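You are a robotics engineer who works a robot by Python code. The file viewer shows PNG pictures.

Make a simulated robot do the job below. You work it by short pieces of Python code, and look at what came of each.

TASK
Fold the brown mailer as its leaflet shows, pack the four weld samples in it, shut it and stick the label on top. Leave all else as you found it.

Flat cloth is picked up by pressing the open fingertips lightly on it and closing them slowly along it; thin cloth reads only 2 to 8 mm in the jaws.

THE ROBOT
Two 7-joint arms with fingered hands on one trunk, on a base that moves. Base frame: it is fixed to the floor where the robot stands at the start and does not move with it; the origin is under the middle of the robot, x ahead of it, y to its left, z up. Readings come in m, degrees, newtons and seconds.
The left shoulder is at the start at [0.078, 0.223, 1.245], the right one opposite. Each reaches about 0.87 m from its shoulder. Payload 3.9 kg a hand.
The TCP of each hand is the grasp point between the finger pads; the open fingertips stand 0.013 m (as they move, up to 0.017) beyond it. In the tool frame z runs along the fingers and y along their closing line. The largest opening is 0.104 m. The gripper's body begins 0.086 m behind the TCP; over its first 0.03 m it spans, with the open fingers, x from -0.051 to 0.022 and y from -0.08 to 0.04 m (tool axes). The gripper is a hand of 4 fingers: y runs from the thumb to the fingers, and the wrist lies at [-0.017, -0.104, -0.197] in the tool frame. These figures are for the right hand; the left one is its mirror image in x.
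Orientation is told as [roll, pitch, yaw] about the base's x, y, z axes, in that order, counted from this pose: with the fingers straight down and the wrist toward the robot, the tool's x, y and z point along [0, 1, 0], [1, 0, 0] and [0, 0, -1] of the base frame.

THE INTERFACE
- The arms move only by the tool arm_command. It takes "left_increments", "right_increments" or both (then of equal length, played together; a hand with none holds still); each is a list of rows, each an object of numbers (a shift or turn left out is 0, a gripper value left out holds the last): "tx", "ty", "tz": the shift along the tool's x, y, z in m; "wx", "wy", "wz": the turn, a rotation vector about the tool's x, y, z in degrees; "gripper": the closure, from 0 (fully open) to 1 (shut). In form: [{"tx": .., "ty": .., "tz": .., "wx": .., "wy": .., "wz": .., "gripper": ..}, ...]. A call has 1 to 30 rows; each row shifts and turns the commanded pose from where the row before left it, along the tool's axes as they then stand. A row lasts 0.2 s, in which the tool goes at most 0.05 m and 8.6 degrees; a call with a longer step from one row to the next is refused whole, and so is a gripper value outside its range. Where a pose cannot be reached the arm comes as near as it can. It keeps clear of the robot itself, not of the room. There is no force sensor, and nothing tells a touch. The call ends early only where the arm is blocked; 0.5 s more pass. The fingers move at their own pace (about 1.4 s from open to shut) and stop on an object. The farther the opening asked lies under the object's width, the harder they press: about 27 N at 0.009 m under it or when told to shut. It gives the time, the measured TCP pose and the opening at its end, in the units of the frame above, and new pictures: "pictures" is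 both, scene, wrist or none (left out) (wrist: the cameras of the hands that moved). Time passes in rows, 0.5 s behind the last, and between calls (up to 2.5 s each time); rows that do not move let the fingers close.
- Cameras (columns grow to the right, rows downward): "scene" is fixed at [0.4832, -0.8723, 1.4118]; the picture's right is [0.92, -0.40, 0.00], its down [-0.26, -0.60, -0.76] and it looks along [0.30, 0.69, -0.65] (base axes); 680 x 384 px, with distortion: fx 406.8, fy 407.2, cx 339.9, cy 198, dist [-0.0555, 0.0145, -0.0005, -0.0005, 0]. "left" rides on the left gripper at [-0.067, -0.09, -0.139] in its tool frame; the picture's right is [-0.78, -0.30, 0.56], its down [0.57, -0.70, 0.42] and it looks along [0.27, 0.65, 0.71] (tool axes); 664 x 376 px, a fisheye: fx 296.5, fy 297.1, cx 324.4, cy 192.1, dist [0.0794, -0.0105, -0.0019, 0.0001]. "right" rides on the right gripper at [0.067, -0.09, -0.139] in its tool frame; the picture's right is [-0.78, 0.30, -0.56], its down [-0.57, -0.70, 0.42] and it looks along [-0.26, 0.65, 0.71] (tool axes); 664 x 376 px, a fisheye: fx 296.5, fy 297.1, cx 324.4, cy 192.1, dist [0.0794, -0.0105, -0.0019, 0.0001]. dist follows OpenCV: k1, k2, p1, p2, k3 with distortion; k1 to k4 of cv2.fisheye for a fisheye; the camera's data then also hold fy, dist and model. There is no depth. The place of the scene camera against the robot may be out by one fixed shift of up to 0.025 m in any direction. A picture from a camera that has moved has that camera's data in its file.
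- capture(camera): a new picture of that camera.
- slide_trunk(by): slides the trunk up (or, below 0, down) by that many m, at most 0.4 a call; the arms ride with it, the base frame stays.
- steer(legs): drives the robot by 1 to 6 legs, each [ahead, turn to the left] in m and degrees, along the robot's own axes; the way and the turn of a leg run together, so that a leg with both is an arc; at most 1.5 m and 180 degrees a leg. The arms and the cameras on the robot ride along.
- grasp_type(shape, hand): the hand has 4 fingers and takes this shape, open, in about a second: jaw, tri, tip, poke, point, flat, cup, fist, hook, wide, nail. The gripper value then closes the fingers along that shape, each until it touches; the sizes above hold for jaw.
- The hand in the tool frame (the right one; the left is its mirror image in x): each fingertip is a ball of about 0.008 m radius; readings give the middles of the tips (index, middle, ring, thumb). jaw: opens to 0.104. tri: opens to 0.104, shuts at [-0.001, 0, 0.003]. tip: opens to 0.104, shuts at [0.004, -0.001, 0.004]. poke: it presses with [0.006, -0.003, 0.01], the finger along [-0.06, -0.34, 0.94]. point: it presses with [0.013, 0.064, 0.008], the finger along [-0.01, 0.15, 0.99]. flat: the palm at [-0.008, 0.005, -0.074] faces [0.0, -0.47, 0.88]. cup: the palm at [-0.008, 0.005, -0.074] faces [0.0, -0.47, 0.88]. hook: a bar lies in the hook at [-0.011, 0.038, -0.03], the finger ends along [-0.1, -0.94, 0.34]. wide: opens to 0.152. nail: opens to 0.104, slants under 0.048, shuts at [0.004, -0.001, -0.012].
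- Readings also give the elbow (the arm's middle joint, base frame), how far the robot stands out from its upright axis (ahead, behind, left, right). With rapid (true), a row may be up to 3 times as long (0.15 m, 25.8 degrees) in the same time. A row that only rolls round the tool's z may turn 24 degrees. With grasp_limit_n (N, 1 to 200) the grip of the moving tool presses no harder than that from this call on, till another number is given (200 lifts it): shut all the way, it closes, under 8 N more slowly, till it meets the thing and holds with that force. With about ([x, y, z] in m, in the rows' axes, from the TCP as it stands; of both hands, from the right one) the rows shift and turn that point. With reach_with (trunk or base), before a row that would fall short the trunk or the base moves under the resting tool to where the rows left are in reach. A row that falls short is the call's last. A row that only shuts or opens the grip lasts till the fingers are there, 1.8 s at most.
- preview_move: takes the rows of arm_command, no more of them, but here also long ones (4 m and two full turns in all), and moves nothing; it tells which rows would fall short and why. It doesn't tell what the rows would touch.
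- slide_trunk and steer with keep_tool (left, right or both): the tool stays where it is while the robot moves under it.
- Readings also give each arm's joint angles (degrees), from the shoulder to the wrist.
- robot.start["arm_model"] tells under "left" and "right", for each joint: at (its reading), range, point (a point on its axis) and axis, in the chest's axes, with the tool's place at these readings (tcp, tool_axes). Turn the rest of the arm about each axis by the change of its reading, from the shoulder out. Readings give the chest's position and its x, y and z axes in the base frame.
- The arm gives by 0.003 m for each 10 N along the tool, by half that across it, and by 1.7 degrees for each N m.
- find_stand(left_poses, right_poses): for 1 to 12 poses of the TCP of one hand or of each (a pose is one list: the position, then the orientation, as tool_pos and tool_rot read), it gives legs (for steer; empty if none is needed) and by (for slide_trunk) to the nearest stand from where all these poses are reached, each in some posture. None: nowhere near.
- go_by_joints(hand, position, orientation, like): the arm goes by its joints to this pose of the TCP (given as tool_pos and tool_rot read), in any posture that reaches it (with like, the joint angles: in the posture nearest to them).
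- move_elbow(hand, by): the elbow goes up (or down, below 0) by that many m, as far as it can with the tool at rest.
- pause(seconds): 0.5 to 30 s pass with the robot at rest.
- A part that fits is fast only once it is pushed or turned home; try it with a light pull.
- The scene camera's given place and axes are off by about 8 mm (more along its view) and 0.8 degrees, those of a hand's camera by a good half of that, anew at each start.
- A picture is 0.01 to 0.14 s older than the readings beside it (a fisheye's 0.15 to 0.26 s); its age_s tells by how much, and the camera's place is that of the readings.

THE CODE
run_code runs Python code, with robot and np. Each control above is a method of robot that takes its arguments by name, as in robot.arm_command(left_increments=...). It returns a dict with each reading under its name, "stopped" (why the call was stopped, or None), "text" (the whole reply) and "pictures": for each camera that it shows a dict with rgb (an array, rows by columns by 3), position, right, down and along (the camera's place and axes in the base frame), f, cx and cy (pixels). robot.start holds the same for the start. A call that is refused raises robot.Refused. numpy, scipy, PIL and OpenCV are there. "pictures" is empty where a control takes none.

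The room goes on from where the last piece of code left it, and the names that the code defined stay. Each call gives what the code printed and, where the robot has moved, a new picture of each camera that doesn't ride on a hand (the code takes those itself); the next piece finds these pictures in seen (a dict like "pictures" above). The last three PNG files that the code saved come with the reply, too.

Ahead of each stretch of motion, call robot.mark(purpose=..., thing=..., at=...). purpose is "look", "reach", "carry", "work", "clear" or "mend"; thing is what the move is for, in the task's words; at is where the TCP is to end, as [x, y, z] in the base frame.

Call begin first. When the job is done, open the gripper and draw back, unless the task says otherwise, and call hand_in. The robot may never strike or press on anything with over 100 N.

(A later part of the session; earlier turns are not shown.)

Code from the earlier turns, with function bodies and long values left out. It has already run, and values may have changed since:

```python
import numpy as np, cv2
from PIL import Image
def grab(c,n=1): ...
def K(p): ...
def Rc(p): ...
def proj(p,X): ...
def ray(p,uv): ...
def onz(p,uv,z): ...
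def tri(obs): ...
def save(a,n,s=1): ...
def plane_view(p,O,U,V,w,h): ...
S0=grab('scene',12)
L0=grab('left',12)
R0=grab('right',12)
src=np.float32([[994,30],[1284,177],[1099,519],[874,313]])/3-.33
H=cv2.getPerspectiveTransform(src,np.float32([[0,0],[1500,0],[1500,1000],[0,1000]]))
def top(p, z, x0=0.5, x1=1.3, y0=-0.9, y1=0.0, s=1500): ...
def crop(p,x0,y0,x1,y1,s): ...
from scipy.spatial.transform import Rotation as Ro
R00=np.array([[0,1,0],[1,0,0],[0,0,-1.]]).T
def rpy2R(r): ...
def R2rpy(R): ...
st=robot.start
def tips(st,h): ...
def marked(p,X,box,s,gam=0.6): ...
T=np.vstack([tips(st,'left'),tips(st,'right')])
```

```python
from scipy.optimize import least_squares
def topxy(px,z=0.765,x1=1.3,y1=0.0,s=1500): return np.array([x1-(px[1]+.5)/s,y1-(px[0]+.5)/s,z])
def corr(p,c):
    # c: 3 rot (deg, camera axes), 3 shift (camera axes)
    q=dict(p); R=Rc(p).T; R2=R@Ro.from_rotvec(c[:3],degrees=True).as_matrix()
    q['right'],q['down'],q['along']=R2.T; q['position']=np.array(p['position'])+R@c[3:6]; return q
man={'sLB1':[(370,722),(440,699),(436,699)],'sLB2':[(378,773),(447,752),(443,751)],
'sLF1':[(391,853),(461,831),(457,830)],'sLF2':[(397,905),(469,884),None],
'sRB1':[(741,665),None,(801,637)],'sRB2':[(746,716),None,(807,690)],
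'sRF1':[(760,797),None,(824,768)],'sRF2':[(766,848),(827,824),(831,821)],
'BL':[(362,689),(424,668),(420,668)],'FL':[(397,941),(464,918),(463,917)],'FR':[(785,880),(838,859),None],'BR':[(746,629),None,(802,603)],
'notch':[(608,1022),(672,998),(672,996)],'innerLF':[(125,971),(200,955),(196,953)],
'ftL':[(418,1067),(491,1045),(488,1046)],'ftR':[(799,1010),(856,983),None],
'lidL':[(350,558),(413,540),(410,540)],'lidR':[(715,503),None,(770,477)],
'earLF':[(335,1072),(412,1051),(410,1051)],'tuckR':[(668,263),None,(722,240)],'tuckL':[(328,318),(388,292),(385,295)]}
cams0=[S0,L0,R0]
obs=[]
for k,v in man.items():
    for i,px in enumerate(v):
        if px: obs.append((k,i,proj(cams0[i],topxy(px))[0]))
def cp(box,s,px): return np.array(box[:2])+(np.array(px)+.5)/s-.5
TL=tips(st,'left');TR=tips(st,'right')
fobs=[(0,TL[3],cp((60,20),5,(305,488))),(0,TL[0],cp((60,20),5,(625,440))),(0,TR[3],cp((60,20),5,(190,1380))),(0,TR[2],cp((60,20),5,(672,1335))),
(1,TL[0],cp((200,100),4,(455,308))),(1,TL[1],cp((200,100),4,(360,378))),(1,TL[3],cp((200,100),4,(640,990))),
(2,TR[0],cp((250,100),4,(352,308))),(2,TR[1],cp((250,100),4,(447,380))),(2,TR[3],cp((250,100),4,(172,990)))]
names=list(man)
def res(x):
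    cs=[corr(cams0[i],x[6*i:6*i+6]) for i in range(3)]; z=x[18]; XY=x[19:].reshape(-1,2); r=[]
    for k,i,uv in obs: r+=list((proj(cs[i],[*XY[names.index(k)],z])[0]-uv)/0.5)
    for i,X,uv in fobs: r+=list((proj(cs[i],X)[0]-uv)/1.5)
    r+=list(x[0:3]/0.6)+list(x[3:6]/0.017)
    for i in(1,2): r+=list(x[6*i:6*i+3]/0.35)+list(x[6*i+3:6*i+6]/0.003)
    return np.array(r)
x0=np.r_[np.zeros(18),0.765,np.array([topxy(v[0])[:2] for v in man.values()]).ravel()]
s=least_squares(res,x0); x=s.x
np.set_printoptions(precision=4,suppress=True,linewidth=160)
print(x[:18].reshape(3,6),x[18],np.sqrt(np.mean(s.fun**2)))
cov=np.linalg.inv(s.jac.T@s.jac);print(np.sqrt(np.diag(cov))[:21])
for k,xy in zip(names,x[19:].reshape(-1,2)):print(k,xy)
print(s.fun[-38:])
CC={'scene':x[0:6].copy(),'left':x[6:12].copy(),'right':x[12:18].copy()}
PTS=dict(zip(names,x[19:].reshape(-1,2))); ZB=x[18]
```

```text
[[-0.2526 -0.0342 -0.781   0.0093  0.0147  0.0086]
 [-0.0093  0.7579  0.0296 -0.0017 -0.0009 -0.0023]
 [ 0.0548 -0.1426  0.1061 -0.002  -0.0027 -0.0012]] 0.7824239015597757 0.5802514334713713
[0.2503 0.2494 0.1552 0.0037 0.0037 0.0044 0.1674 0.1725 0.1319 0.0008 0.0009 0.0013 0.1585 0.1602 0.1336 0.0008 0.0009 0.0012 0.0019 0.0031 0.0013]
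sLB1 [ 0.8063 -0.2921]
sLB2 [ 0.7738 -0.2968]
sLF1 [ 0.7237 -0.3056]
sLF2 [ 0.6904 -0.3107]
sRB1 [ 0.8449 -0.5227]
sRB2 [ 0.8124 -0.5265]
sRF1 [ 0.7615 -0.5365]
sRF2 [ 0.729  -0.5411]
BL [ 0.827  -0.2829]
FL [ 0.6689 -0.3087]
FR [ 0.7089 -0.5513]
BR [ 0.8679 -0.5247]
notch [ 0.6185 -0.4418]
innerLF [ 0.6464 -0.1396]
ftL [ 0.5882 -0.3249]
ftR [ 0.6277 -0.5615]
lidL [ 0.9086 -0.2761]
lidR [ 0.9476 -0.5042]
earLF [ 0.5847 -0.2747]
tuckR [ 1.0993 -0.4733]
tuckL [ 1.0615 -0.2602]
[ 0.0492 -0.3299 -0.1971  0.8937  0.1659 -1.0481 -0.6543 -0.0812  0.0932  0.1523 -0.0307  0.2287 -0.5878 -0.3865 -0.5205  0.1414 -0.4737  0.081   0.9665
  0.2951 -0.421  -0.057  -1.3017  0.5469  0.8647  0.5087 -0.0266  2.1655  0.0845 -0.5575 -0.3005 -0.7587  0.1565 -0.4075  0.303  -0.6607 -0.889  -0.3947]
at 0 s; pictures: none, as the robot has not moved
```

```python
def cam(c,n=4): return corr(grab(c,n),CC[c])
Sc=corr(S0,CC['scene']);Lc=corr(L0,CC['left']);Rc_=corr(R0,CC['right'])
C0=np.mean([PTS[k] for k in('BL','FL','FR','BR')],0)
vv=(PTS['BL']+PTS['FL']-PTS['FR']-PTS['BR']); yaw0=np.degrees(np.arctan2(-vv[0],vv[1]));print(C0,yaw0)
def Rz(a): return Ro.from_euler('z',a,degrees=True).as_matrix()
BF={'o':np.r_[C0,ZB-0.003],'R':Rz(yaw0)}
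def B(u,v=None,w=None):
    p=np.asarray(u,float) if v is None else np.array([u,v,w],float); return BF['o']+p@BF['R'].T
def toB(X): return (np.asarray(X)-BF['o'])@BF['R']
for k in PTS: print(k,toB(np.r_[PTS[k],ZB]))
def btop(p,w=0.003,u0=-0.25,u1=0.45,v0=-0.35,v1=0.35,s=2000,grid=0.05):
    a=plane_view(p,B(u1,v1,w),B(u1,v0,w)-B(u1,v1,w),B(u0,v1,w)-B(u1,v1,w),int(round((v1-v0)*s)),int(round((u1-u0)*s)))
    a=np.ascontiguousarray(np.clip(a,0,255).astype(np.uint8))
    if grid:
        for u in np.arange(np.ceil(u0/grid),u1/grid)*grid:
            for v in np.arange(np.ceil(v0/grid),v1/grid)*grid:
                c=(int((v1-v)*s),int((u1-u)*s)); cv2.drawMarker(a,c,(0,0,255),cv2.MARKER_CROSS,9,1)
            cv2.putText(a,'%.2f'%u,(2,int((u1-u)*s)),0,0.45,(0,0,255),1)
        for v in np.arange(np.ceil(v0/grid),v1/grid)*grid: cv2.putText(a,'%.2f'%v,(int((v1-v)*s)-15,12),0,0.45,(0,0,255),1)
    return a
save(btop(Sc),'a.png')
save(btop(Sc,0.0,-0.3,0.5,-0.5,1.2,1000,0.1),'b.png')
save(crop(S0,190,55,310,145,11),'c.png')
```

```text
[ 0.7682 -0.4169] 9.494215903847305
sLB1 [0.0582 0.1168 0.003 ]
sLB2 [0.0253 0.1175 0.003 ]
sLF1 [-0.0255  0.1171  0.003 ]
sLF2 [-0.0592  0.1176  0.003 ]
sRB1 [ 0.0583 -0.117   0.003 ]
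sRB2 [ 0.0255 -0.1154  0.003 ]
sRF1 [-0.0263 -0.1168  0.003 ]
sRF2 [-0.0591 -0.116   0.003 ]
BL [0.0801 0.1225 0.003 ]
FL [-0.0801  0.1231  0.003 ]
FR [-0.0806 -0.1228  0.003 ]
BR [ 0.0806 -0.1227  0.003 ]
notch [-0.1517  0.0001  0.003 ]
innerLF [-0.0744  0.2936  0.003 ]
ftL [-0.1624  0.1204  0.003 ]
ftR [-0.1624 -0.1194  0.003 ]
lidL [0.1617 0.1158 0.003 ]
lidR [ 0.1626 -0.1157  0.003 ]
earLF [-0.1575  0.1705  0.003 ]
tuckR [ 0.3173 -0.1102  0.003 ]
tuckL [0.3152 0.1062 0.003 ]
at 0 s; pictures: a.png, b.png, c.png
```

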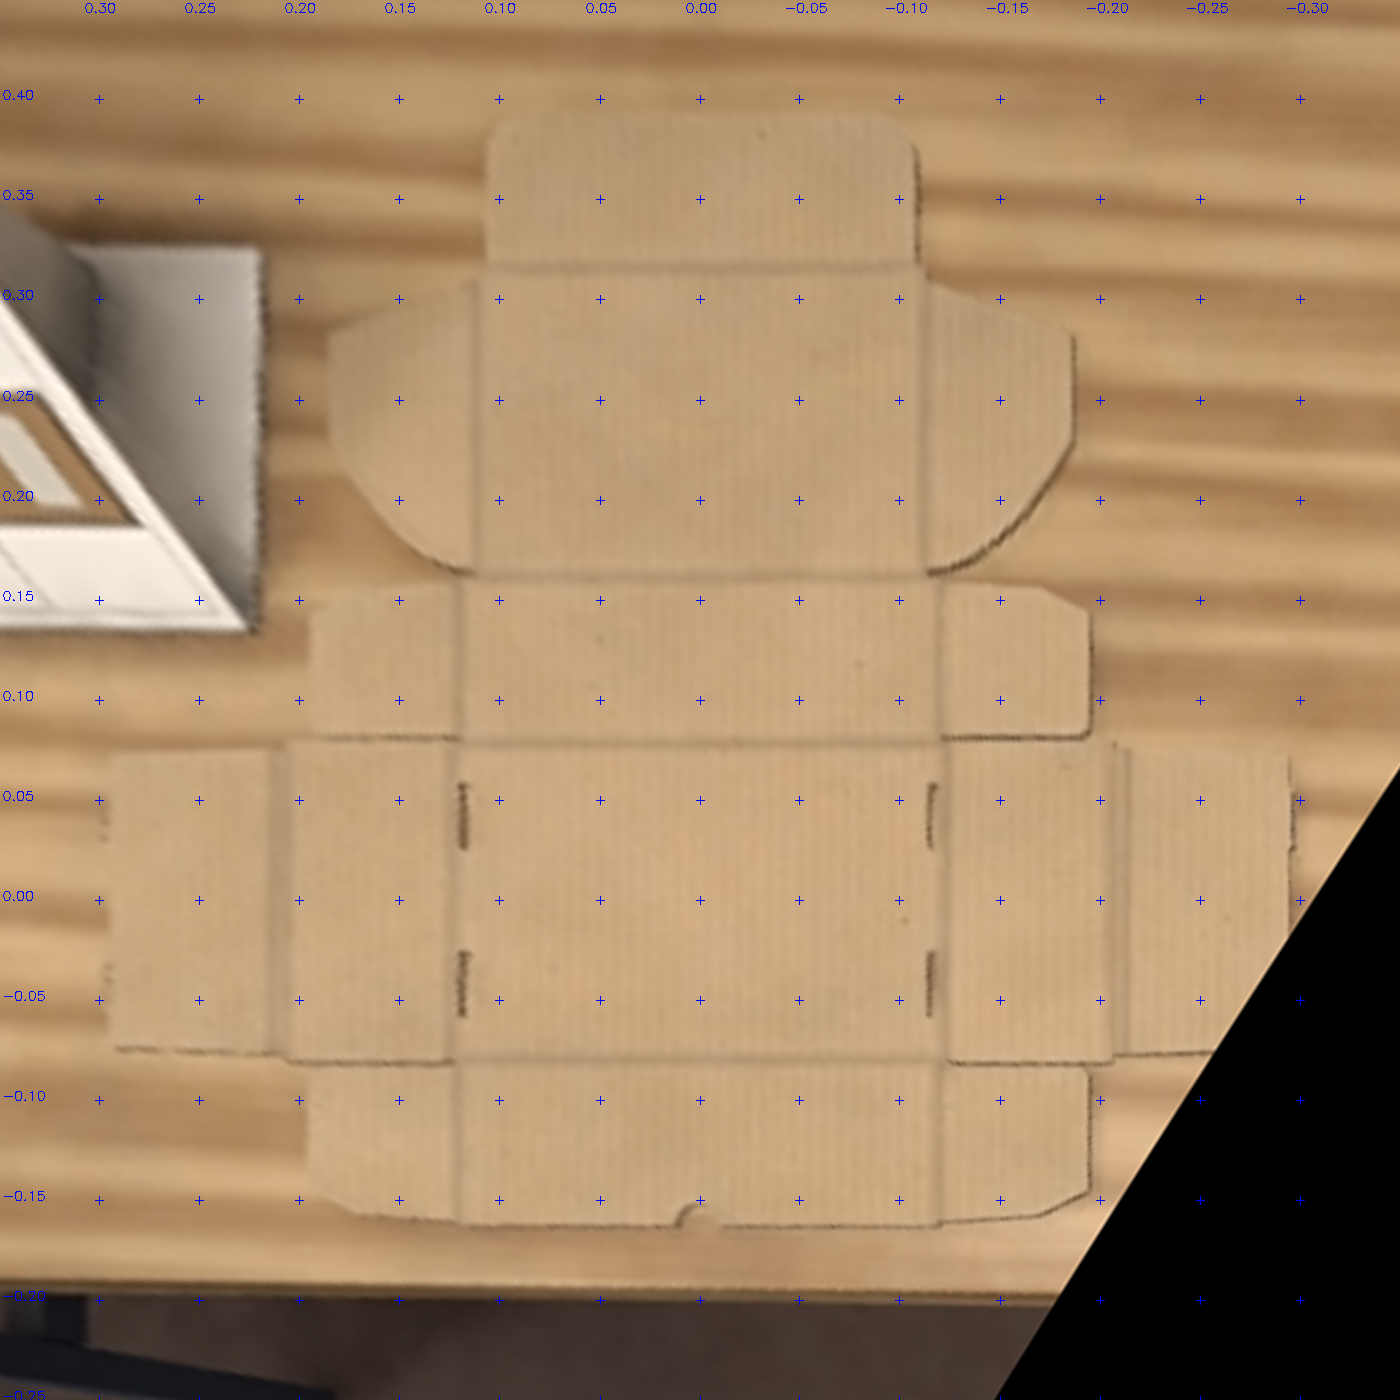

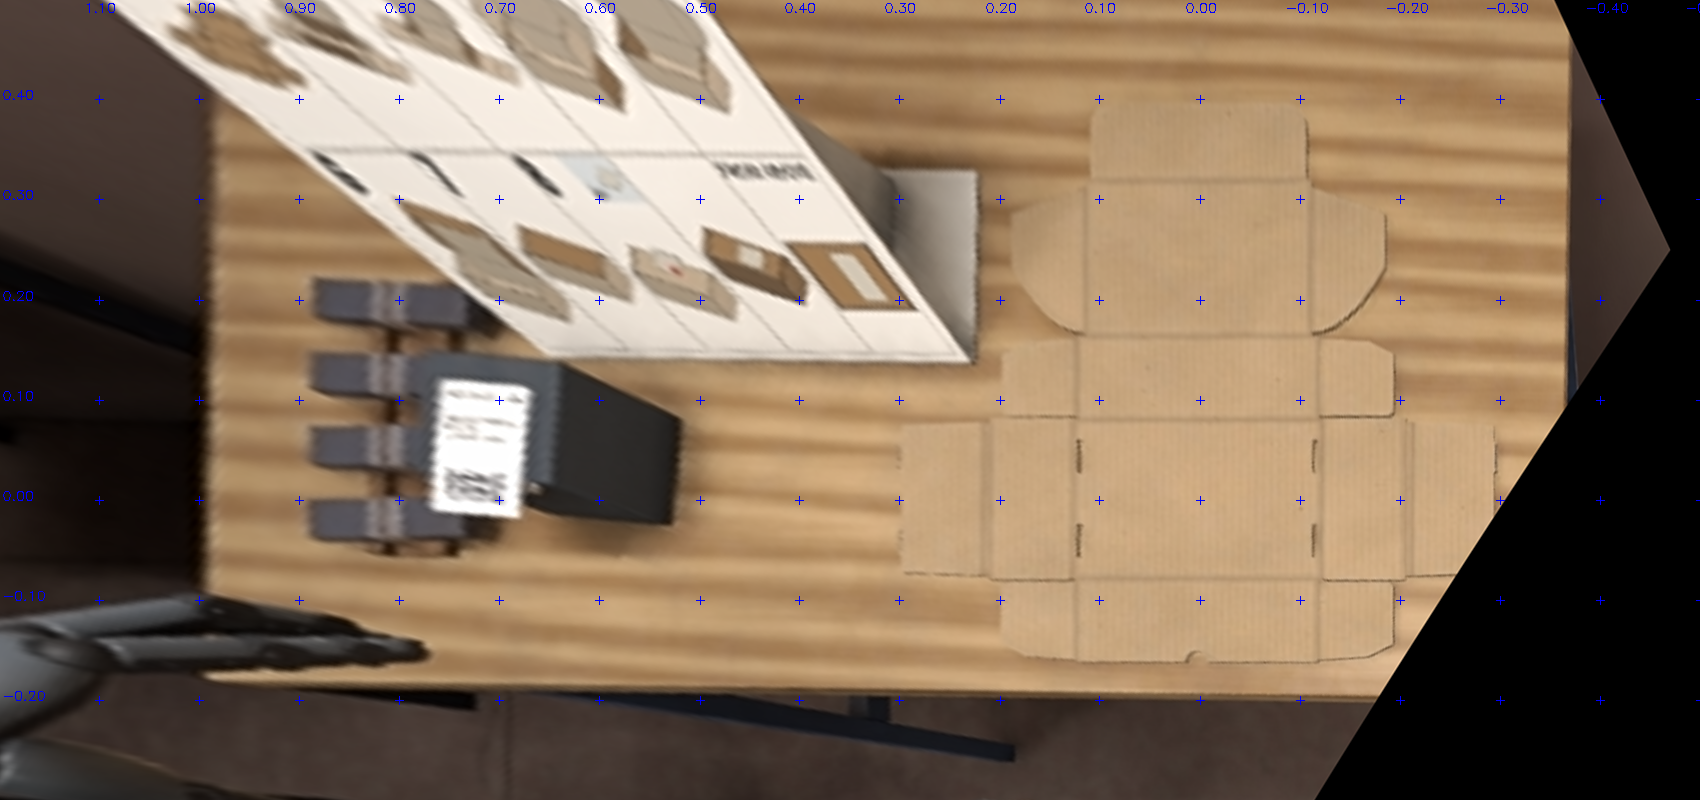

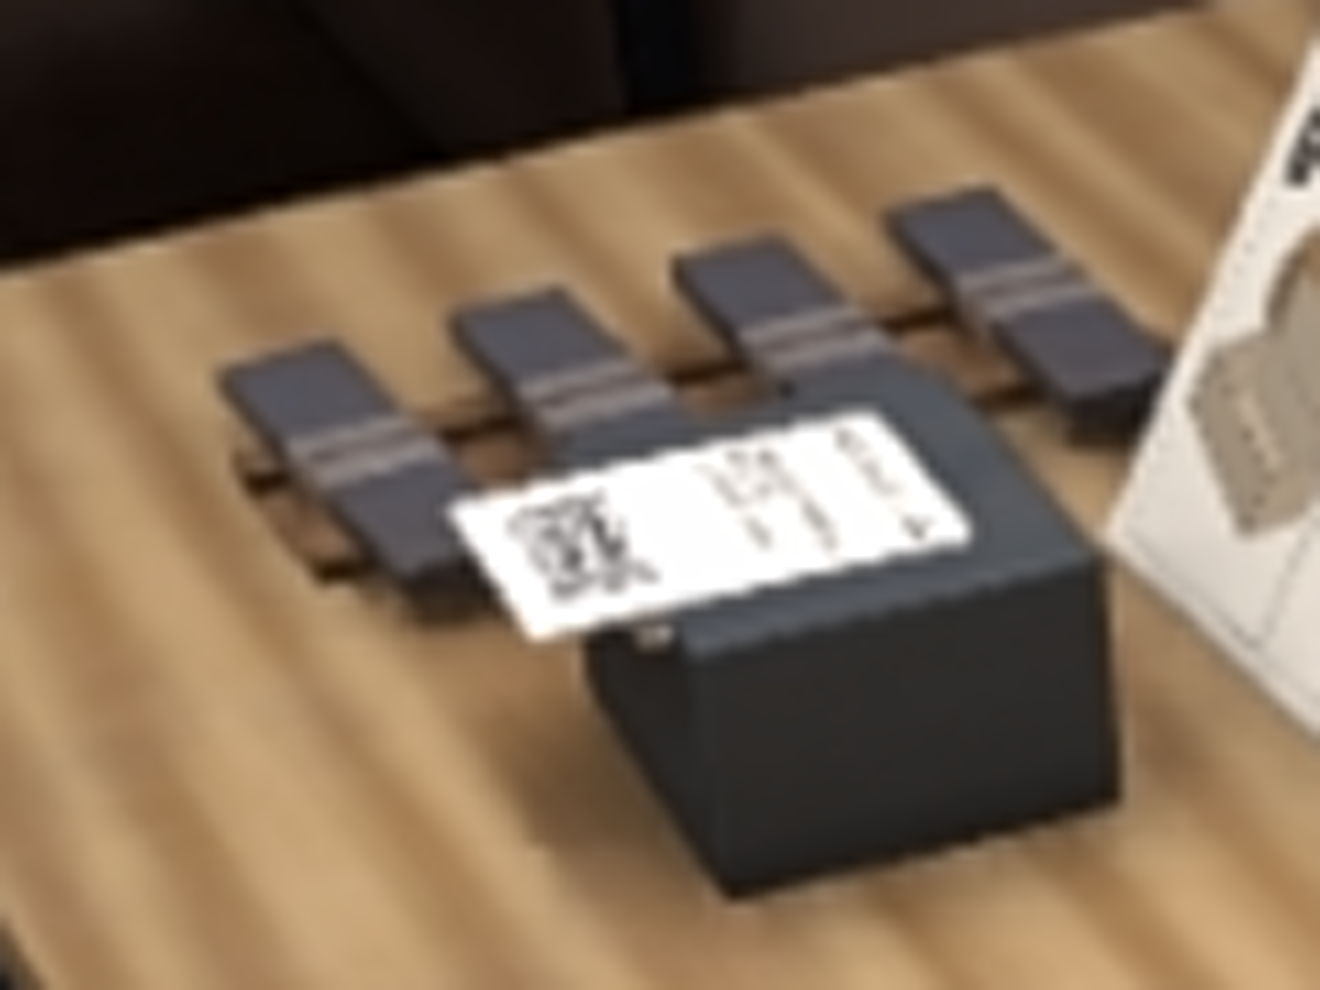

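```python
ims=[]
for p in (Sc,Lc,Rc_):
    a=plane_view(p,[1.6,1.2,0],[0,-2.8,0],[-2.2,0,0],700,550); a=np.ascontiguousarray((255*(np.clip(a,0,255)/255)**0.6).astype(np.uint8))
    for xx in np.arange(-0.5,1.6,0.5):
        for yy in np.arange(-1.5,1.2,0.5):
            c=(int((1.2-yy)*250),int((1.6-xx)*250)); cv2.drawMarker(a,c,(255,0,0),cv2.MARKER_CROSS,9,1); cv2.putText(a,'%.1f,%.1f'%(xx,yy),c,0,0.35,(255,255,0),1)
    ims.append(a)
save(np.vstack([np.hstack(ims[:2]),np.hstack([ims[2],ims[2]*0])]),'a.png')
print(proj(Rc_,[[0.483,-0.872,z] for z in (0,0.4,0.8,1.0,1.4)]))
AM=robot.start['arm_model']
def fk(h,q,full=False):
    m=AM[h]; R=np.eye(3); t=np.zeros(3); pts=[];axs=[]
    for i in range(7):
        a=np.array(m['axis'][i]);a=a/np.linalg.norm(a);p=np.array(m['point'][i])
        pts.append(R@p+t);axs.append(R@a)
        Ri=cv2.Rodrigues(a*np.radians(q[i]-m['at'][i]))[0]
        t=R@(p-Ri@p)+t; R=R@Ri
    P=R@np.array(m['tcp'])+t; RR=R@np.array(m['tool_axes']).T
    return (P,RR,np.array(pts),np.array(axs)) if full else (P,RR)
for h in AM:
    P_,R_,pts,axs=fk(h,np.zeros(7),True); print(h,P_,R_,pts,axs,sep='\n')
```

```text
[[275.4601 351.5537]
 [338.0329 351.5879]
 [470.3276 339.9643]
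 [583.3033 316.1811]
 [823.0851 198.0911]]
left
[ 0.0351  0.2678 -0.8497]
[[-0.0001  0.7987 -0.6017]
 [ 1.     -0.0001 -0.0002]
 [-0.0003 -0.6017 -0.7987]]
[[ 0.0699  0.1538  0.    ]
 [ 0.07    0.2232  0.0001]
 [ 0.0699  0.2232 -0.0868]
 [ 0.0997  0.2232 -0.2891]
 [ 0.0699  0.2231 -0.3981]
 [ 0.0699  0.2847 -0.6299]
 [ 0.0699  0.2847 -0.6849]]
[[ 0.     -0.9554 -0.2953]
 [ 1.      0.      0.    ]
 [-0.      0.0002  1.    ]
 [-0.0001 -1.      0.0002]
 [-0.0001  0.0002  1.    ]
 [-0.     -1.      0.0003]
 [-0.0002  0.0003  1.    ]]
right
[ 0.035  -0.2678 -0.8498]
[[ 0.0002  0.7986 -0.6018]
 [ 1.     -0.0003  0.    ]
 [-0.0001 -0.6018 -0.7986]]
[[ 0.0699 -0.1533  0.0001]
 [ 0.0699 -0.2228  0.0001]
 [ 0.0699 -0.2229 -0.0867]
 [ 0.0997 -0.2229 -0.2891]
 [ 0.0699 -0.223  -0.3982]
 [ 0.0699 -0.2846 -0.6299]
 [ 0.0699 -0.2846 -0.6848]]
[[ 0.     -0.9553  0.2957]
 [-1.     -0.     -0.0001]
 [ 0.     -0.0002 -1.    ]
 [-0.0001 -1.      0.0002]
 [-0.     -0.0002 -1.    ]
 [-0.0002 -1.      0.0001]
 [-0.     -0.0002 -1.    ]]
at 0 s; pictures: a.png
```

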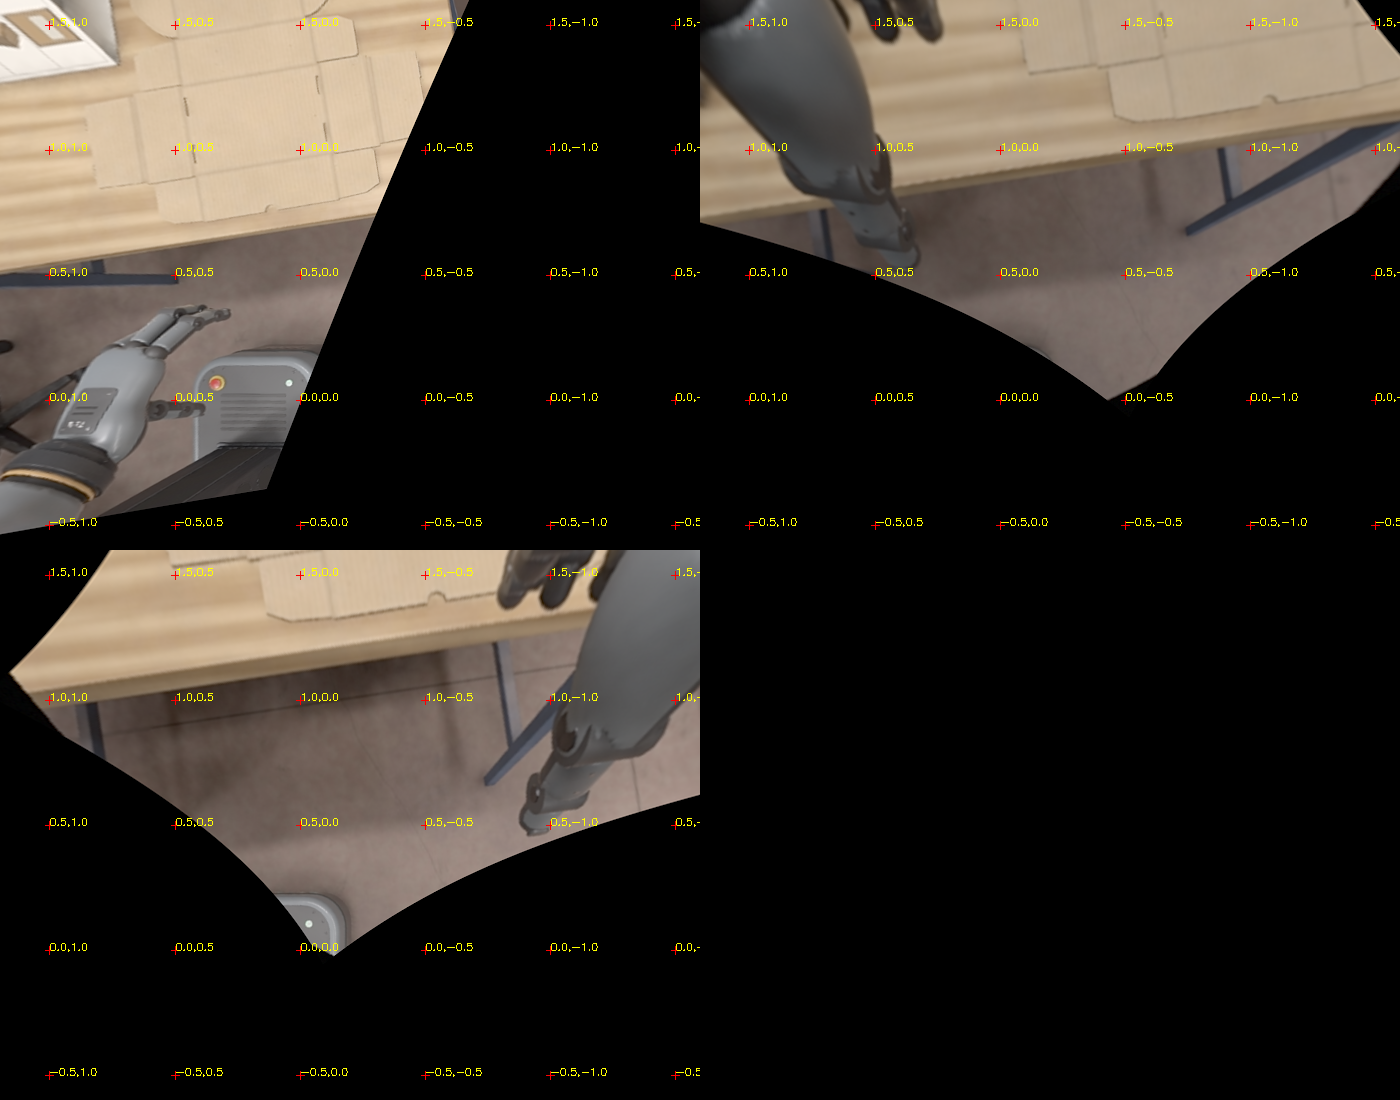

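```python
LIM=np.array(AM['left']['range'])
def ik(h,P,R,q0,it=60,nullw=0.15):
    q=np.array(q0,float); mid=LIM.mean(1); half=(LIM[:,1]-LIM[:,0])/2
    for k in range(it):
        p,r,pts,axs=fk(h,q,True)
        e=np.r_[P-p,0.25*cv2.Rodrigues(R@r.T)[0].ravel()]
        J=np.vstack([np.cross(axs,p-pts).T,0.25*axs.T])
        x=(q-mid)/half
        Jp=J.T@np.linalg.inv(J@J.T+1e-4*np.eye(6))
        g=-nullw*x**5*(k<it-8)
        dq=Jp@e+(np.eye(7)-Jp@J)@g
        m=np.abs(dq).max()
        if m>0.35:dq*=0.35/m
        q=np.clip(q+np.degrees(dq),LIM[:,0]+1,LIM[:,1]-1)
        if m<2e-4: break
    p,r=fk(h,q); err=np.linalg.norm(P-p)+0.25*np.linalg.norm(cv2.Rodrigues(R@r.T)[0])
    return q,err,np.min(np.r_[q-LIM[:,0],LIM[:,1]-q])
seeds=[[20,20,0,90,0,0,0],[20,40,30,90,60,-40,0],[20,40,-30,90,-60,-40,0],[30,30,0,80,100,40,-60],[30,30,0,80,-100,40,60]]
def best(h,P,R):
    o=[ik(h,P,R,s) for s in seeds]; o.sort(key=lambda a:(a[1]>0.002,-a[2] if a[1]<=0.002 else a[1])); return o[0]
key=[('left',(0,0.05,0.015),(0,0,-70)),('right',(-0.13,-0.05,0.05),(0,-55,20)),('right',(0.35,-0.12,0.05),(0,-55,70)),('right',(0.11,-0.1,0.05),(0,-40,90)),
('right',(0,-0.3,0.04),(0,-45,90)),('right',(0,-0.08,0.06),(0,0,90)),('left',(0,0.3,0.04),(0,-45,-90)),('left',(0,0.08,0.06),(0,0,-90)),
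('left',(0.2,0.75,0.03),(0,0,0)),('left',(-0.02,0.75,0.03),(0,0,0)),('left',(-0.04,0.57,0.09),(0,-80,0)),('left',(0,0,0.03),(0,0,0))]
for bu,bv,cz in [(-0.48,0.0,1.243),(-0.48,0.1,1.243),(-0.48,0.1,1.12),(-0.42,0.1,1.15),(-0.55,0.05,1.15)]:
    print('base',bu,bv,cz)
    for h,p,r in key:
        q,e,m=best(h,np.array(p)+[-bu,-bv,0.78-cz],rpy2R(r)); el=fk(h,q,True)[2][3]
        print('  ',h,p,r,np.round(q),'%.3f %.0f'%(e,m),np.round(el+[bu,bv,cz-0.78],2))
```

```text
base -0.48 0.0 1.243
   left (0, 0.05, 0.015) (0, 0, -70) [  18.   33.  -33.   88. -116.   59.  132.] 0.000 40 [-0.29  0.36  0.23]
   right (-0.13, -0.05, 0.05) (0, -55, 20) [  -0.   50.  -75.  102. -102.  -61.  133.] 0.000 39 [-0.4  -0.43  0.25]
   right (0.35, -0.12, 0.05) (0, -55, 70) [  57.   13.   30.   18.   90.  -74. -107.] 0.178 16 [-0.14 -0.26  0.34]
   right (0.11, -0.1, 0.05) (0, -40, 90) [ 53.  33. -97.  34.  10.  76.  48.] 0.000 32 [-0.17 -0.32  0.32]
   right (0, -0.3, 0.04) (0, -45, 90) [ 36.  51. -83.  34.   0.  97.  40.] 0.000 18 [-0.25 -0.41  0.31]
   right (0, -0.08, 0.06) (0, 0, 90) [ 29.  43. -41.  86. -94.  65. 113.] 0.000 50 [-0.25 -0.39  0.28]
   left (0, 0.3, 0.04) (0, -45, -90) [ 36.  51. -83.  35.   0.  97.  40.] 0.000 18 [-0.25  0.41  0.31]
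   left (0, 0.08, 0.06) (0, 0, -90) [ 29.  43. -41.  86. -94.  65. 113.] 0.000 50 [-0.25  0.39  0.28]
   left (0.2, 0.75, 0.03) (0, 0, 0) [ 46.  49. -26.  17.  92. -49. -51.] 0.197 15 [-0.19  0.4   0.36]
   left (-0.02, 0.75, 0.03) (0, 0, 0) [ 39.  60.  -3.   5.  89. -57. -73.] 0.024 3 [-0.24  0.45  0.38]
   left (-0.04, 0.57, 0.09) (0, -80, 0) [-14.  34.   2.  56.  18.  71.  24.] 0.000 44 [-0.45  0.39  0.23]
   left (0, 0, 0.03) (0, 0, 0) [  6.   9. -48. 101. -19. -75.  53.] 0.000 32 [-0.36  0.24  0.18]
base -0.48 0.1 1.243
   left (0, 0.05, 0.015) (0, 0, -70) [ 23.  22. -51.  99.  41. -59. -15.] 0.000 45 [-0.27  0.4   0.22]
   right (-0.13, -0.05, 0.05) (0, -55, 20) [-29.  54. -48. 124.  64.  43. -47.] 0.000 20 [-0.52 -0.34  0.3 ]
   right (0.35, -0.12, 0.05) (0, -55, 70) [  64.   26. -146.   23.   89.   83.   42.] 0.193 1 [-0.14 -0.19  0.34]
   right (0.11, -0.1, 0.05) (0, -40, 90) [  50.   24.    6.   17.   90.  -99. -112.] 0.005 15 [-0.15 -0.2   0.33]
   right (0, -0.3, 0.04) (0, -45, 90) [  30.   39.   19.   31.   94. -114. -112.] 0.044 1 [-0.24 -0.3   0.29]
   right (0, -0.08, 0.06) (0, 0, 90) [ 62.  70. -98.  90. -40.  39.  85.] 0.000 49 [-0.22 -0.35  0.44]
   left (0, 0.3, 0.04) (0, -45, -90) [ 36.  56. -84.  59.   1.  77.  40.] 0.000 38 [-0.25  0.53  0.33]
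   left (0, 0.08, 0.06) (0, 0, -90) [  36.   32.  -47.   81. -102.   62.  123.] 0.000 49 [-0.21  0.44  0.27]
   left (0.2, 0.75, 0.03) (0, 0, 0) [ 56.  42. -34.   3.  94. -43. -52.] 0.093 1 [-0.16  0.46  0.38]
   left (-0.02, 0.75, 0.03) (0, 0, 0) [ -6.  72. -11.  73.  94. -35. -26.] 0.000 60 [-0.4   0.6   0.37]
   left (-0.04, 0.57, 0.09) (0, -80, 0) [-23.  24.   2.  77.  13.  61.  15.] 0.000 43 [-0.5   0.44  0.21]
   left (0, 0, 0.03) (0, 0, 0) [ 19.   2. -59.  88. -17. -79.  67.] 0.000 25 [-0.3   0.3   0.19]
base -0.48 0.1 1.12
   left (0, 0.05, 0.015) (0, 0, -70) [ 30.  25. -45. 113.  46. -74.  -6.] 0.000 31 [-0.24  0.41  0.12]
   right (-0.13, -0.05, 0.05) (0, -55, 20) [-58.  19. -24. 135. -19.  18.  15.] 0.000 8 [-0.66 -0.17  0.18]
   right (0.35, -0.12, 0.05) (0, -55, 70) [  65.   26.   31.    9.   88.  -86. -102.] 0.138 7 [-0.12 -0.21  0.28]
   right (0.11, -0.1, 0.05) (0, -40, 90) [ 52.  56. -79.  52.  -5.  79.  60.] 0.000 36 [-0.2  -0.31  0.26]
   right (0, -0.3, 0.04) (0, -45, 90) [ 39.  66. -77.  38.  -1. 108.  48.] 0.000 7 [-0.26 -0.36  0.25]
   right (0, -0.08, 0.06) (0, 0, 90) [ 73.  81. -95. 100. -43.  48.  97.] 0.000 44 [-0.25 -0.37  0.38]
   left (0, 0.3, 0.04) (0, -45, -90) [ 40.  74. -79.  84.   1.  70.  49.] 0.000 45 [-0.27  0.58  0.28]
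   left (0, 0.08, 0.06) (0, 0, -90) [ 45.  38. -44.  92. -96.  71. 136.] 0.000 36 [-0.18  0.46  0.2 ]
   left (0.2, 0.75, 0.03) (0, 0, 0) [ 60.  53. -39.  15.  92. -53. -40.] 0.047 13 [-0.17  0.5   0.3 ]
   left (-0.02, 0.75, 0.03) (0, 0, 0) [-11.  61.  22.  86.  72. -62. -20.] 0.000 53 [-0.42  0.58  0.21]
   left (-0.04, 0.57, 0.09) (0, -80, 0) [-32.  22.  12. 103.   7.  43.  23.] 0.000 34 [-0.55  0.43  0.1 ]
   left (0, 0, 0.03) (0, 0, 0) [ 24.  -2. -54. 101. -14. -97.  59.] 0.000 18 [-0.28  0.28  0.08]
base -0.42 0.1 1.15
   left (0, 0.05, 0.015) (0, 0, -70) [ 18.  24. -48. 121.  36. -74.  -6.] 0.000 23 [-0.23  0.41  0.12]
   right (-0.13, -0.05, 0.05) (0, -55, 20) [-65.  29. -28. 135.   1.  29.  -6.] 0.014 1 [-0.62 -0.2   0.26]
   right (0.35, -0.12, 0.05) (0, -55, 70) [  58.   25.   30.   15.   89.  -88. -103.] 0.090 13 [-0.08 -0.21  0.27]
   right (0.11, -0.1, 0.05) (0, -40, 90) [ 53.  67. -93.  71.   5.  71.  49.] 0.000 44 [-0.17 -0.35  0.32]
   right (0, -0.3, 0.04) (0, -45, 90) [ 26.  73. -69.  52.  -5. 102.  43.] 0.000 13 [-0.25 -0.38  0.29]
   right (0, -0.08, 0.06) (0, 0, 90) [ 16.  67. -28. 107. -80.  69. 113.] 0.000 37 [-0.27 -0.38  0.26]
   left (0, 0.3, 0.04) (0, -45, -90) [ 26.  77. -70.  91.  -4.  67.  46.] 0.000 48 [-0.26  0.59  0.3 ]
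   left (0, 0.08, 0.06) (0, 0, -90) [  34.   38.  -41.  103. -105.   71.  140.] 0.000 32 [-0.17  0.47  0.19]
   left (0.2, 0.75, 0.03) (0, 0, 0) [ 41.  60. -23.  36.  83. -52. -33.] 0.000 34 [-0.17  0.55  0.29]
   left (-0.02, 0.75, 0.03) (0, 0, 0) [-18.  50.  32.  92.  68. -66. -26.] 0.000 48 [-0.4   0.55  0.2 ]
   left (-0.04, 0.57, 0.09) (0, -80, 0) [-39.  18.  13. 101.   3.  52.  26.] 0.000 27 [-0.52  0.4   0.14]
   left (0, 0, 0.03) (0, 0, 0) [ 10.  -3. -60. 105. -26. -95.  57.] 0.000 20 [-0.28  0.28  0.09]
base -0.55 0.05 1.15
   left (0, 0.05, 0.015) (0, 0, -70) [ 33.  27. -40. 100.  54. -69. -19.] 0.000 44 [-0.29  0.37  0.16]
   right (-0.13, -0.05, 0.05) (0, -55, 20) [-44.   5. -26. 120. -39.  15.  29.] 0.000 22 [-0.67 -0.17  0.14]
   right (0.35, -0.12, 0.05) (0, -55, 70) [  69.   22. -145.   16.   87.   77.   54.] 0.197 2 [-0.2  -0.21  0.26]
   right (0.11, -0.1, 0.05) (0, -40, 90) [  62.   22.    6.   15.   90.  -97. -102.] 0.010 13 [-0.19 -0.23  0.28]
   right (0, -0.3, 0.04) (0, -45, 90) [  43.   38.   16.   27.   95. -114. -103.] 0.025 1 [-0.26 -0.33  0.24]
   right (0, -0.08, 0.06) (0, 0, 90) [ 53.  60. -57. 100. 104. -60. -50.] 0.000 44 [-0.27 -0.38  0.31]
   left (0, 0.3, 0.04) (0, -45, -90) [ 48.  57. -86.  49.   4.  87.  50.] 0.000 28 [-0.29  0.48  0.27]
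   left (0, 0.08, 0.06) (0, 0, -90) [ 72.  52. -78.  98. 108. -47. -41.] 0.000 46 [-0.22  0.43  0.36]
   left (0.2, 0.75, 0.03) (0, 0, 0) [ 63.  45. -42.   3.  93. -48. -46.] 0.154 1 [-0.21  0.41  0.32]
   left (-0.02, 0.75, 0.03) (0, 0, 0) [ 20.  70. -11.  51.  90. -53. -35.] 0.000 49 [-0.38  0.54  0.29]
   left (-0.04, 0.57, 0.09) (0, -80, 0) [-17.  32.   8.  83.  16.  48.  21.] 0.000 49 [-0.54  0.43  0.13]
   left (0, 0, 0.03) (0, 0, 0) [ 28.   5. -48.  95.  -6. -87.  56.] 0.000 28 [-0.32  0.26  0.12]
at 0 s; pictures: none, as the robot has not moved
```

```python
a=255*(np.clip(R0['rgb'],0,255)/255)**0.55
a=np.ascontiguousarray(cv2.resize(a,None,fx=2.5,fy=2.5,interpolation=cv2.INTER_CUBIC).clip(0,255).astype(np.uint8))
for xx in np.arange(0,1.6,0.25):
    for yy in np.arange(-2.5,0,0.25):
        c=(proj(Rc_,[xx,yy,0])[0]*2.5).astype(int); cv2.drawMarker(a,tuple(map(int,c)),(255,0,0),cv2.MARKER_CROSS,7,1)
        if abs(yy*2-round(yy*2))<.01 and abs(xx*2-round(xx*2))<.01: cv2.putText(a,'%.1f,%.1f'%(xx,yy),tuple(map(int,c)),0,0.4,(255,255,0),1)
save(a,'a.png')
print(B(-0.5,0.04,0))
```

```text
[ 0.2684 -0.4599  0.7794]
at 0 s; pictures: a.png
```

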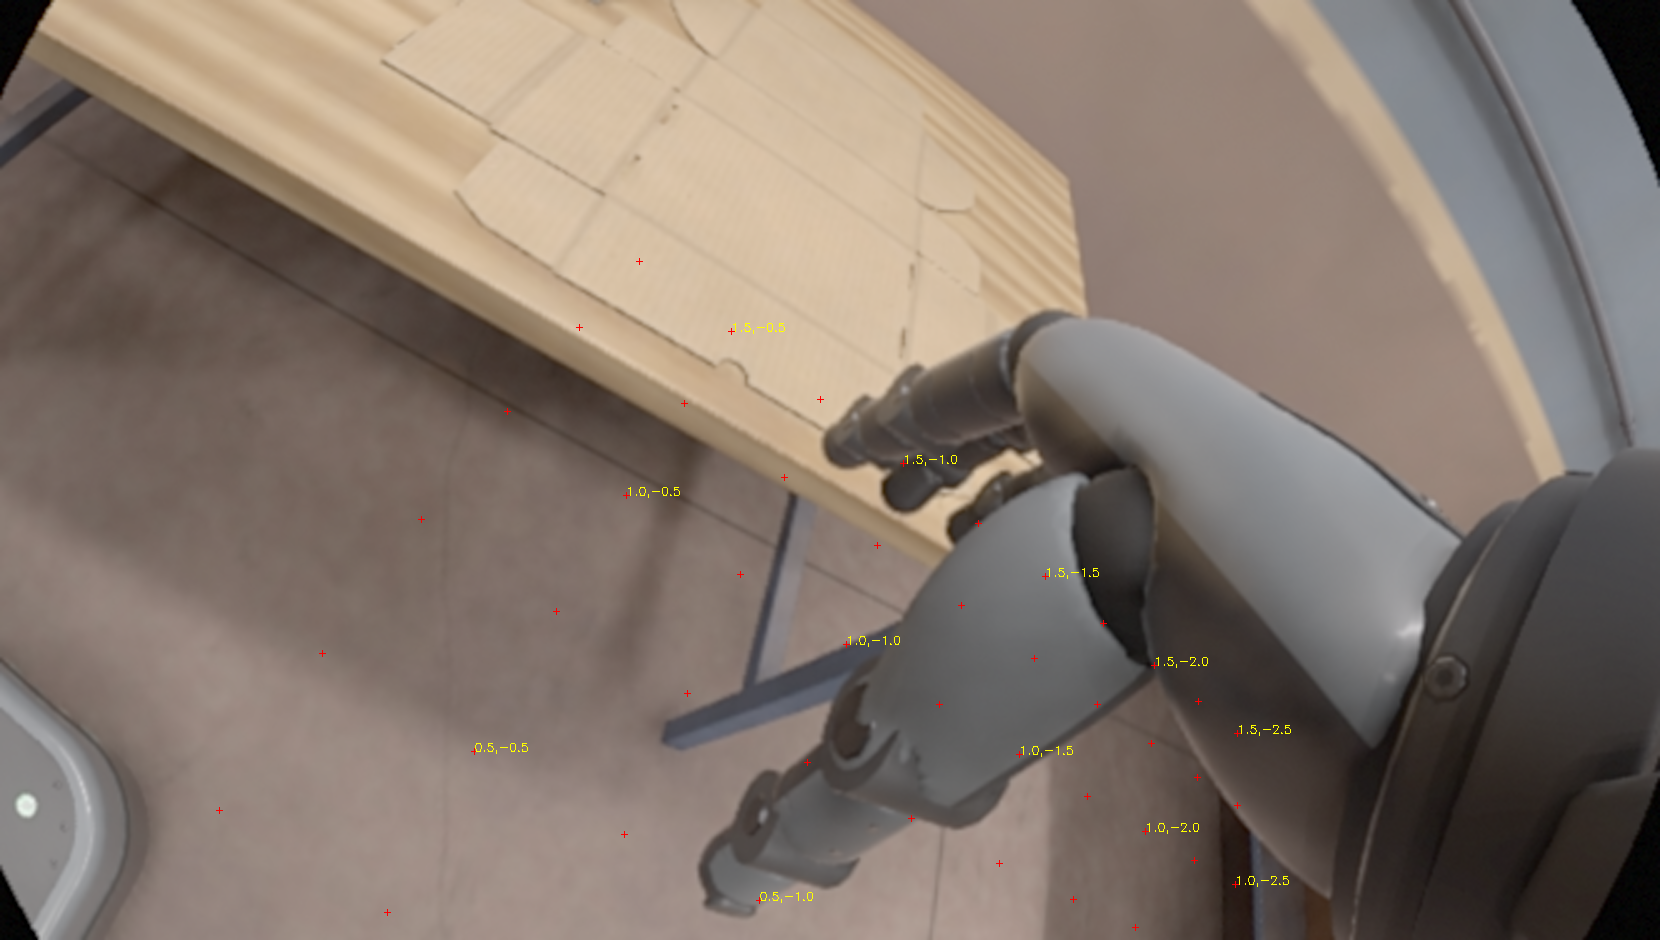

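```python
def drive(p,legs):
    x,y,t=p
    for d,a in legs:
        a=np.radians(a);th=np.radians(t)
        c=d if abs(a)<1e-6 else d*np.sin(a/2)/(a/2)
        x+=c*np.cos(th+a/2);y+=c*np.sin(th+a/2);t+=np.degrees(a)
    return np.array([x,y,t])
p0=robot.start['robot x, y, heading'];goal=np.r_[B(-0.5,0.04,0)[:2],yaw0]
mk=lambda z:[[0.08,z[0]],[z[1],0],[0.08,goal[2]-p0[2]-z[0]]]
z=least_squares(lambda z:(drive(p0,mk(z))-goal)[:2],[-65,0.4]).x
legs=[[float(a),float(b)] for a,b in mk(z)];print(legs)
robot.mark(purpose='reach',thing='brown mailer',at=[float(a) for a in B(-0.07,-0.04,0.22)])
ST=robot.steer(legs=legs);print(ST['text'])
L1=cam('left',8);R1=cam('right',8);S1=cam('scene',8)
save(L1['rgb'],'l.png',2);save(R1['rgb'],'r.png',2)
```

```text
[[0.08, -69.2433361111852], [0.4074502464909485, 0.0], [0.08, 78.63755201503251]]
t: 9.6
left_tool_pos: [0.7022, -0.4767, 1.0027]
left_tool_rot: [0.1, 0.1, 7.9]
left_gripper_width: 0.1036
left_shape: jaw
left_fingertips: [[-0.0123, 0.0591, 0.0034], [0.0111, 0.0604, 0.004], [0.035, 0.06, -0.0001], [0.0002, -0.0596, 0.001]]
left_joint angles: [23.7, -2.5, -55.6, 115.3, -15.8, -111.0, 55.7]
left_elbow: [0.4378, -0.2542, 0.9845]
right_tool_pos: [0.7093, -0.8695, 0.9552]
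right_tool_rot: [0.1, -0.1, 8.0]
right_gripper_width: 0.1036
right_shape: jaw
right_fingertips: [[0.0122, 0.0597, 0.0037], [-0.0113, 0.0603, 0.0039], [-0.0351, 0.0595, 0.0005], [0.0, -0.0604, 0.0008]]
right_joint angles: [-43.9, 57.5, 28.8, 132.0, 57.7, -55.5, 12.4]
right_elbow: [0.2615, -0.9237, 1.147]
trunk travel left (down, up): [-0.697, 0.243]
robot x, y, heading: [0.2641, -0.4584, 8.0]
stands out: [0.507, 0.235, 0.286, 0.533]
chest position: [0.2641, -0.4567, 1.2429]
chest axes: [[0.9905, 0.1378, 0.0001], [-0.1378, 0.9905, 0.0005], [-0.0001, -0.0005, 1.0]]
at 10 s; pictures: scene, l.png, r.png
```

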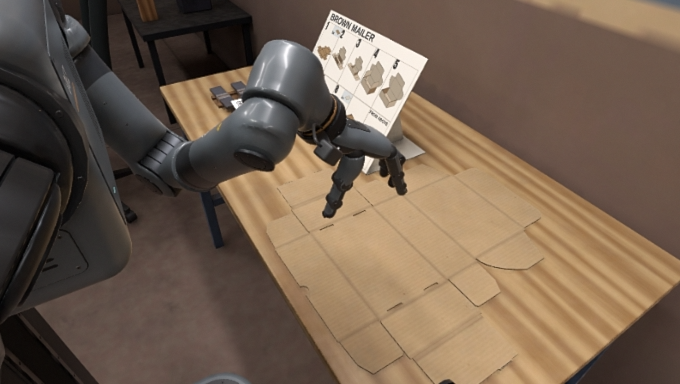

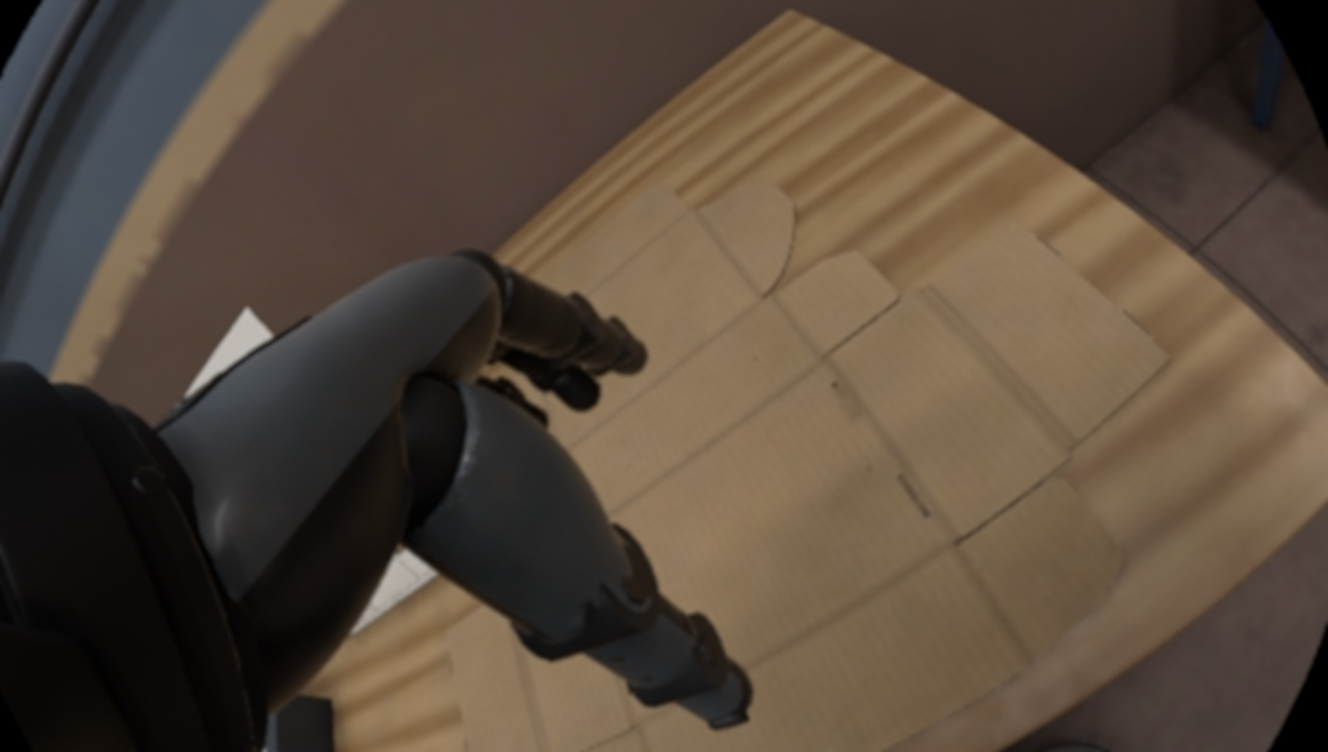

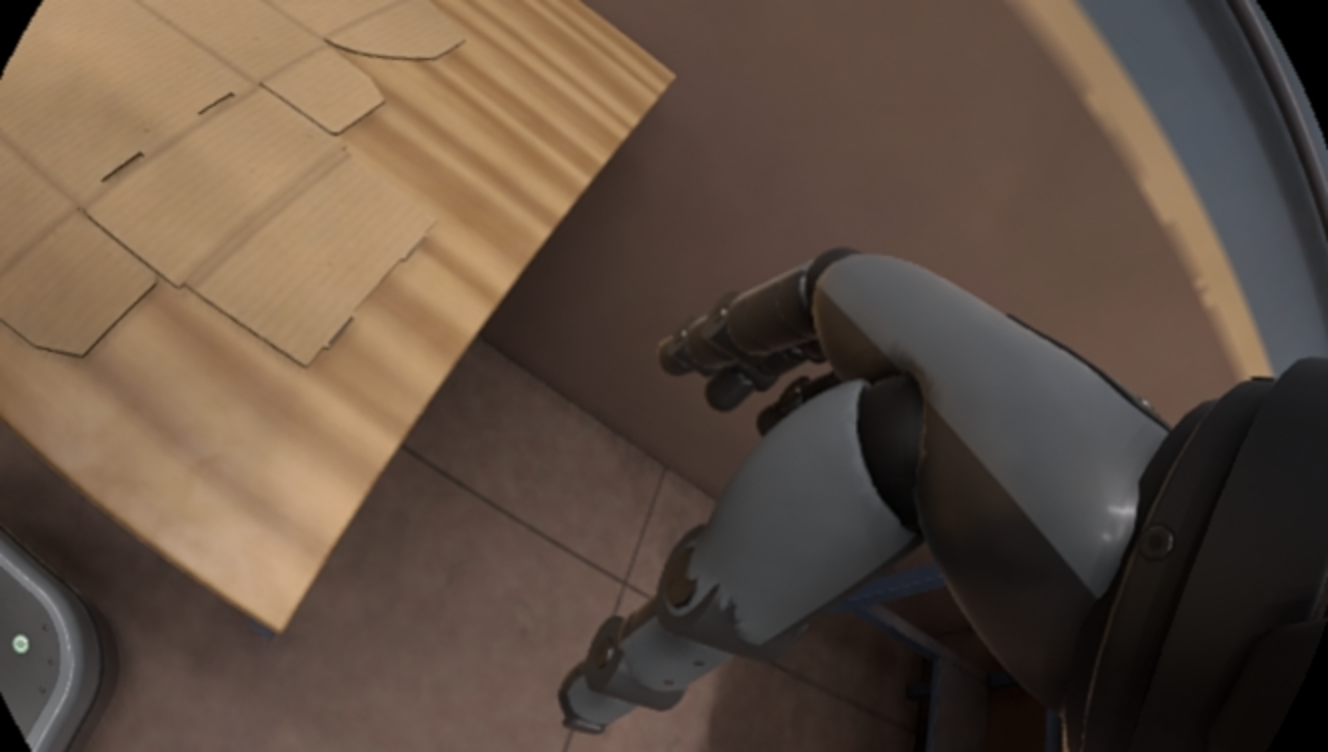

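```python
L1r=grab('left',8);R1r=grab('right',8);S1r=grab('scene',8)
save(btop(L1),'a.png');save(btop(R1),'b.png')
save(marked(S1,tips(ST,'left'),(290,100,430,240),8),'c.png')
```

```text
at 10 s; pictures: a.png, b.png, c.png
```

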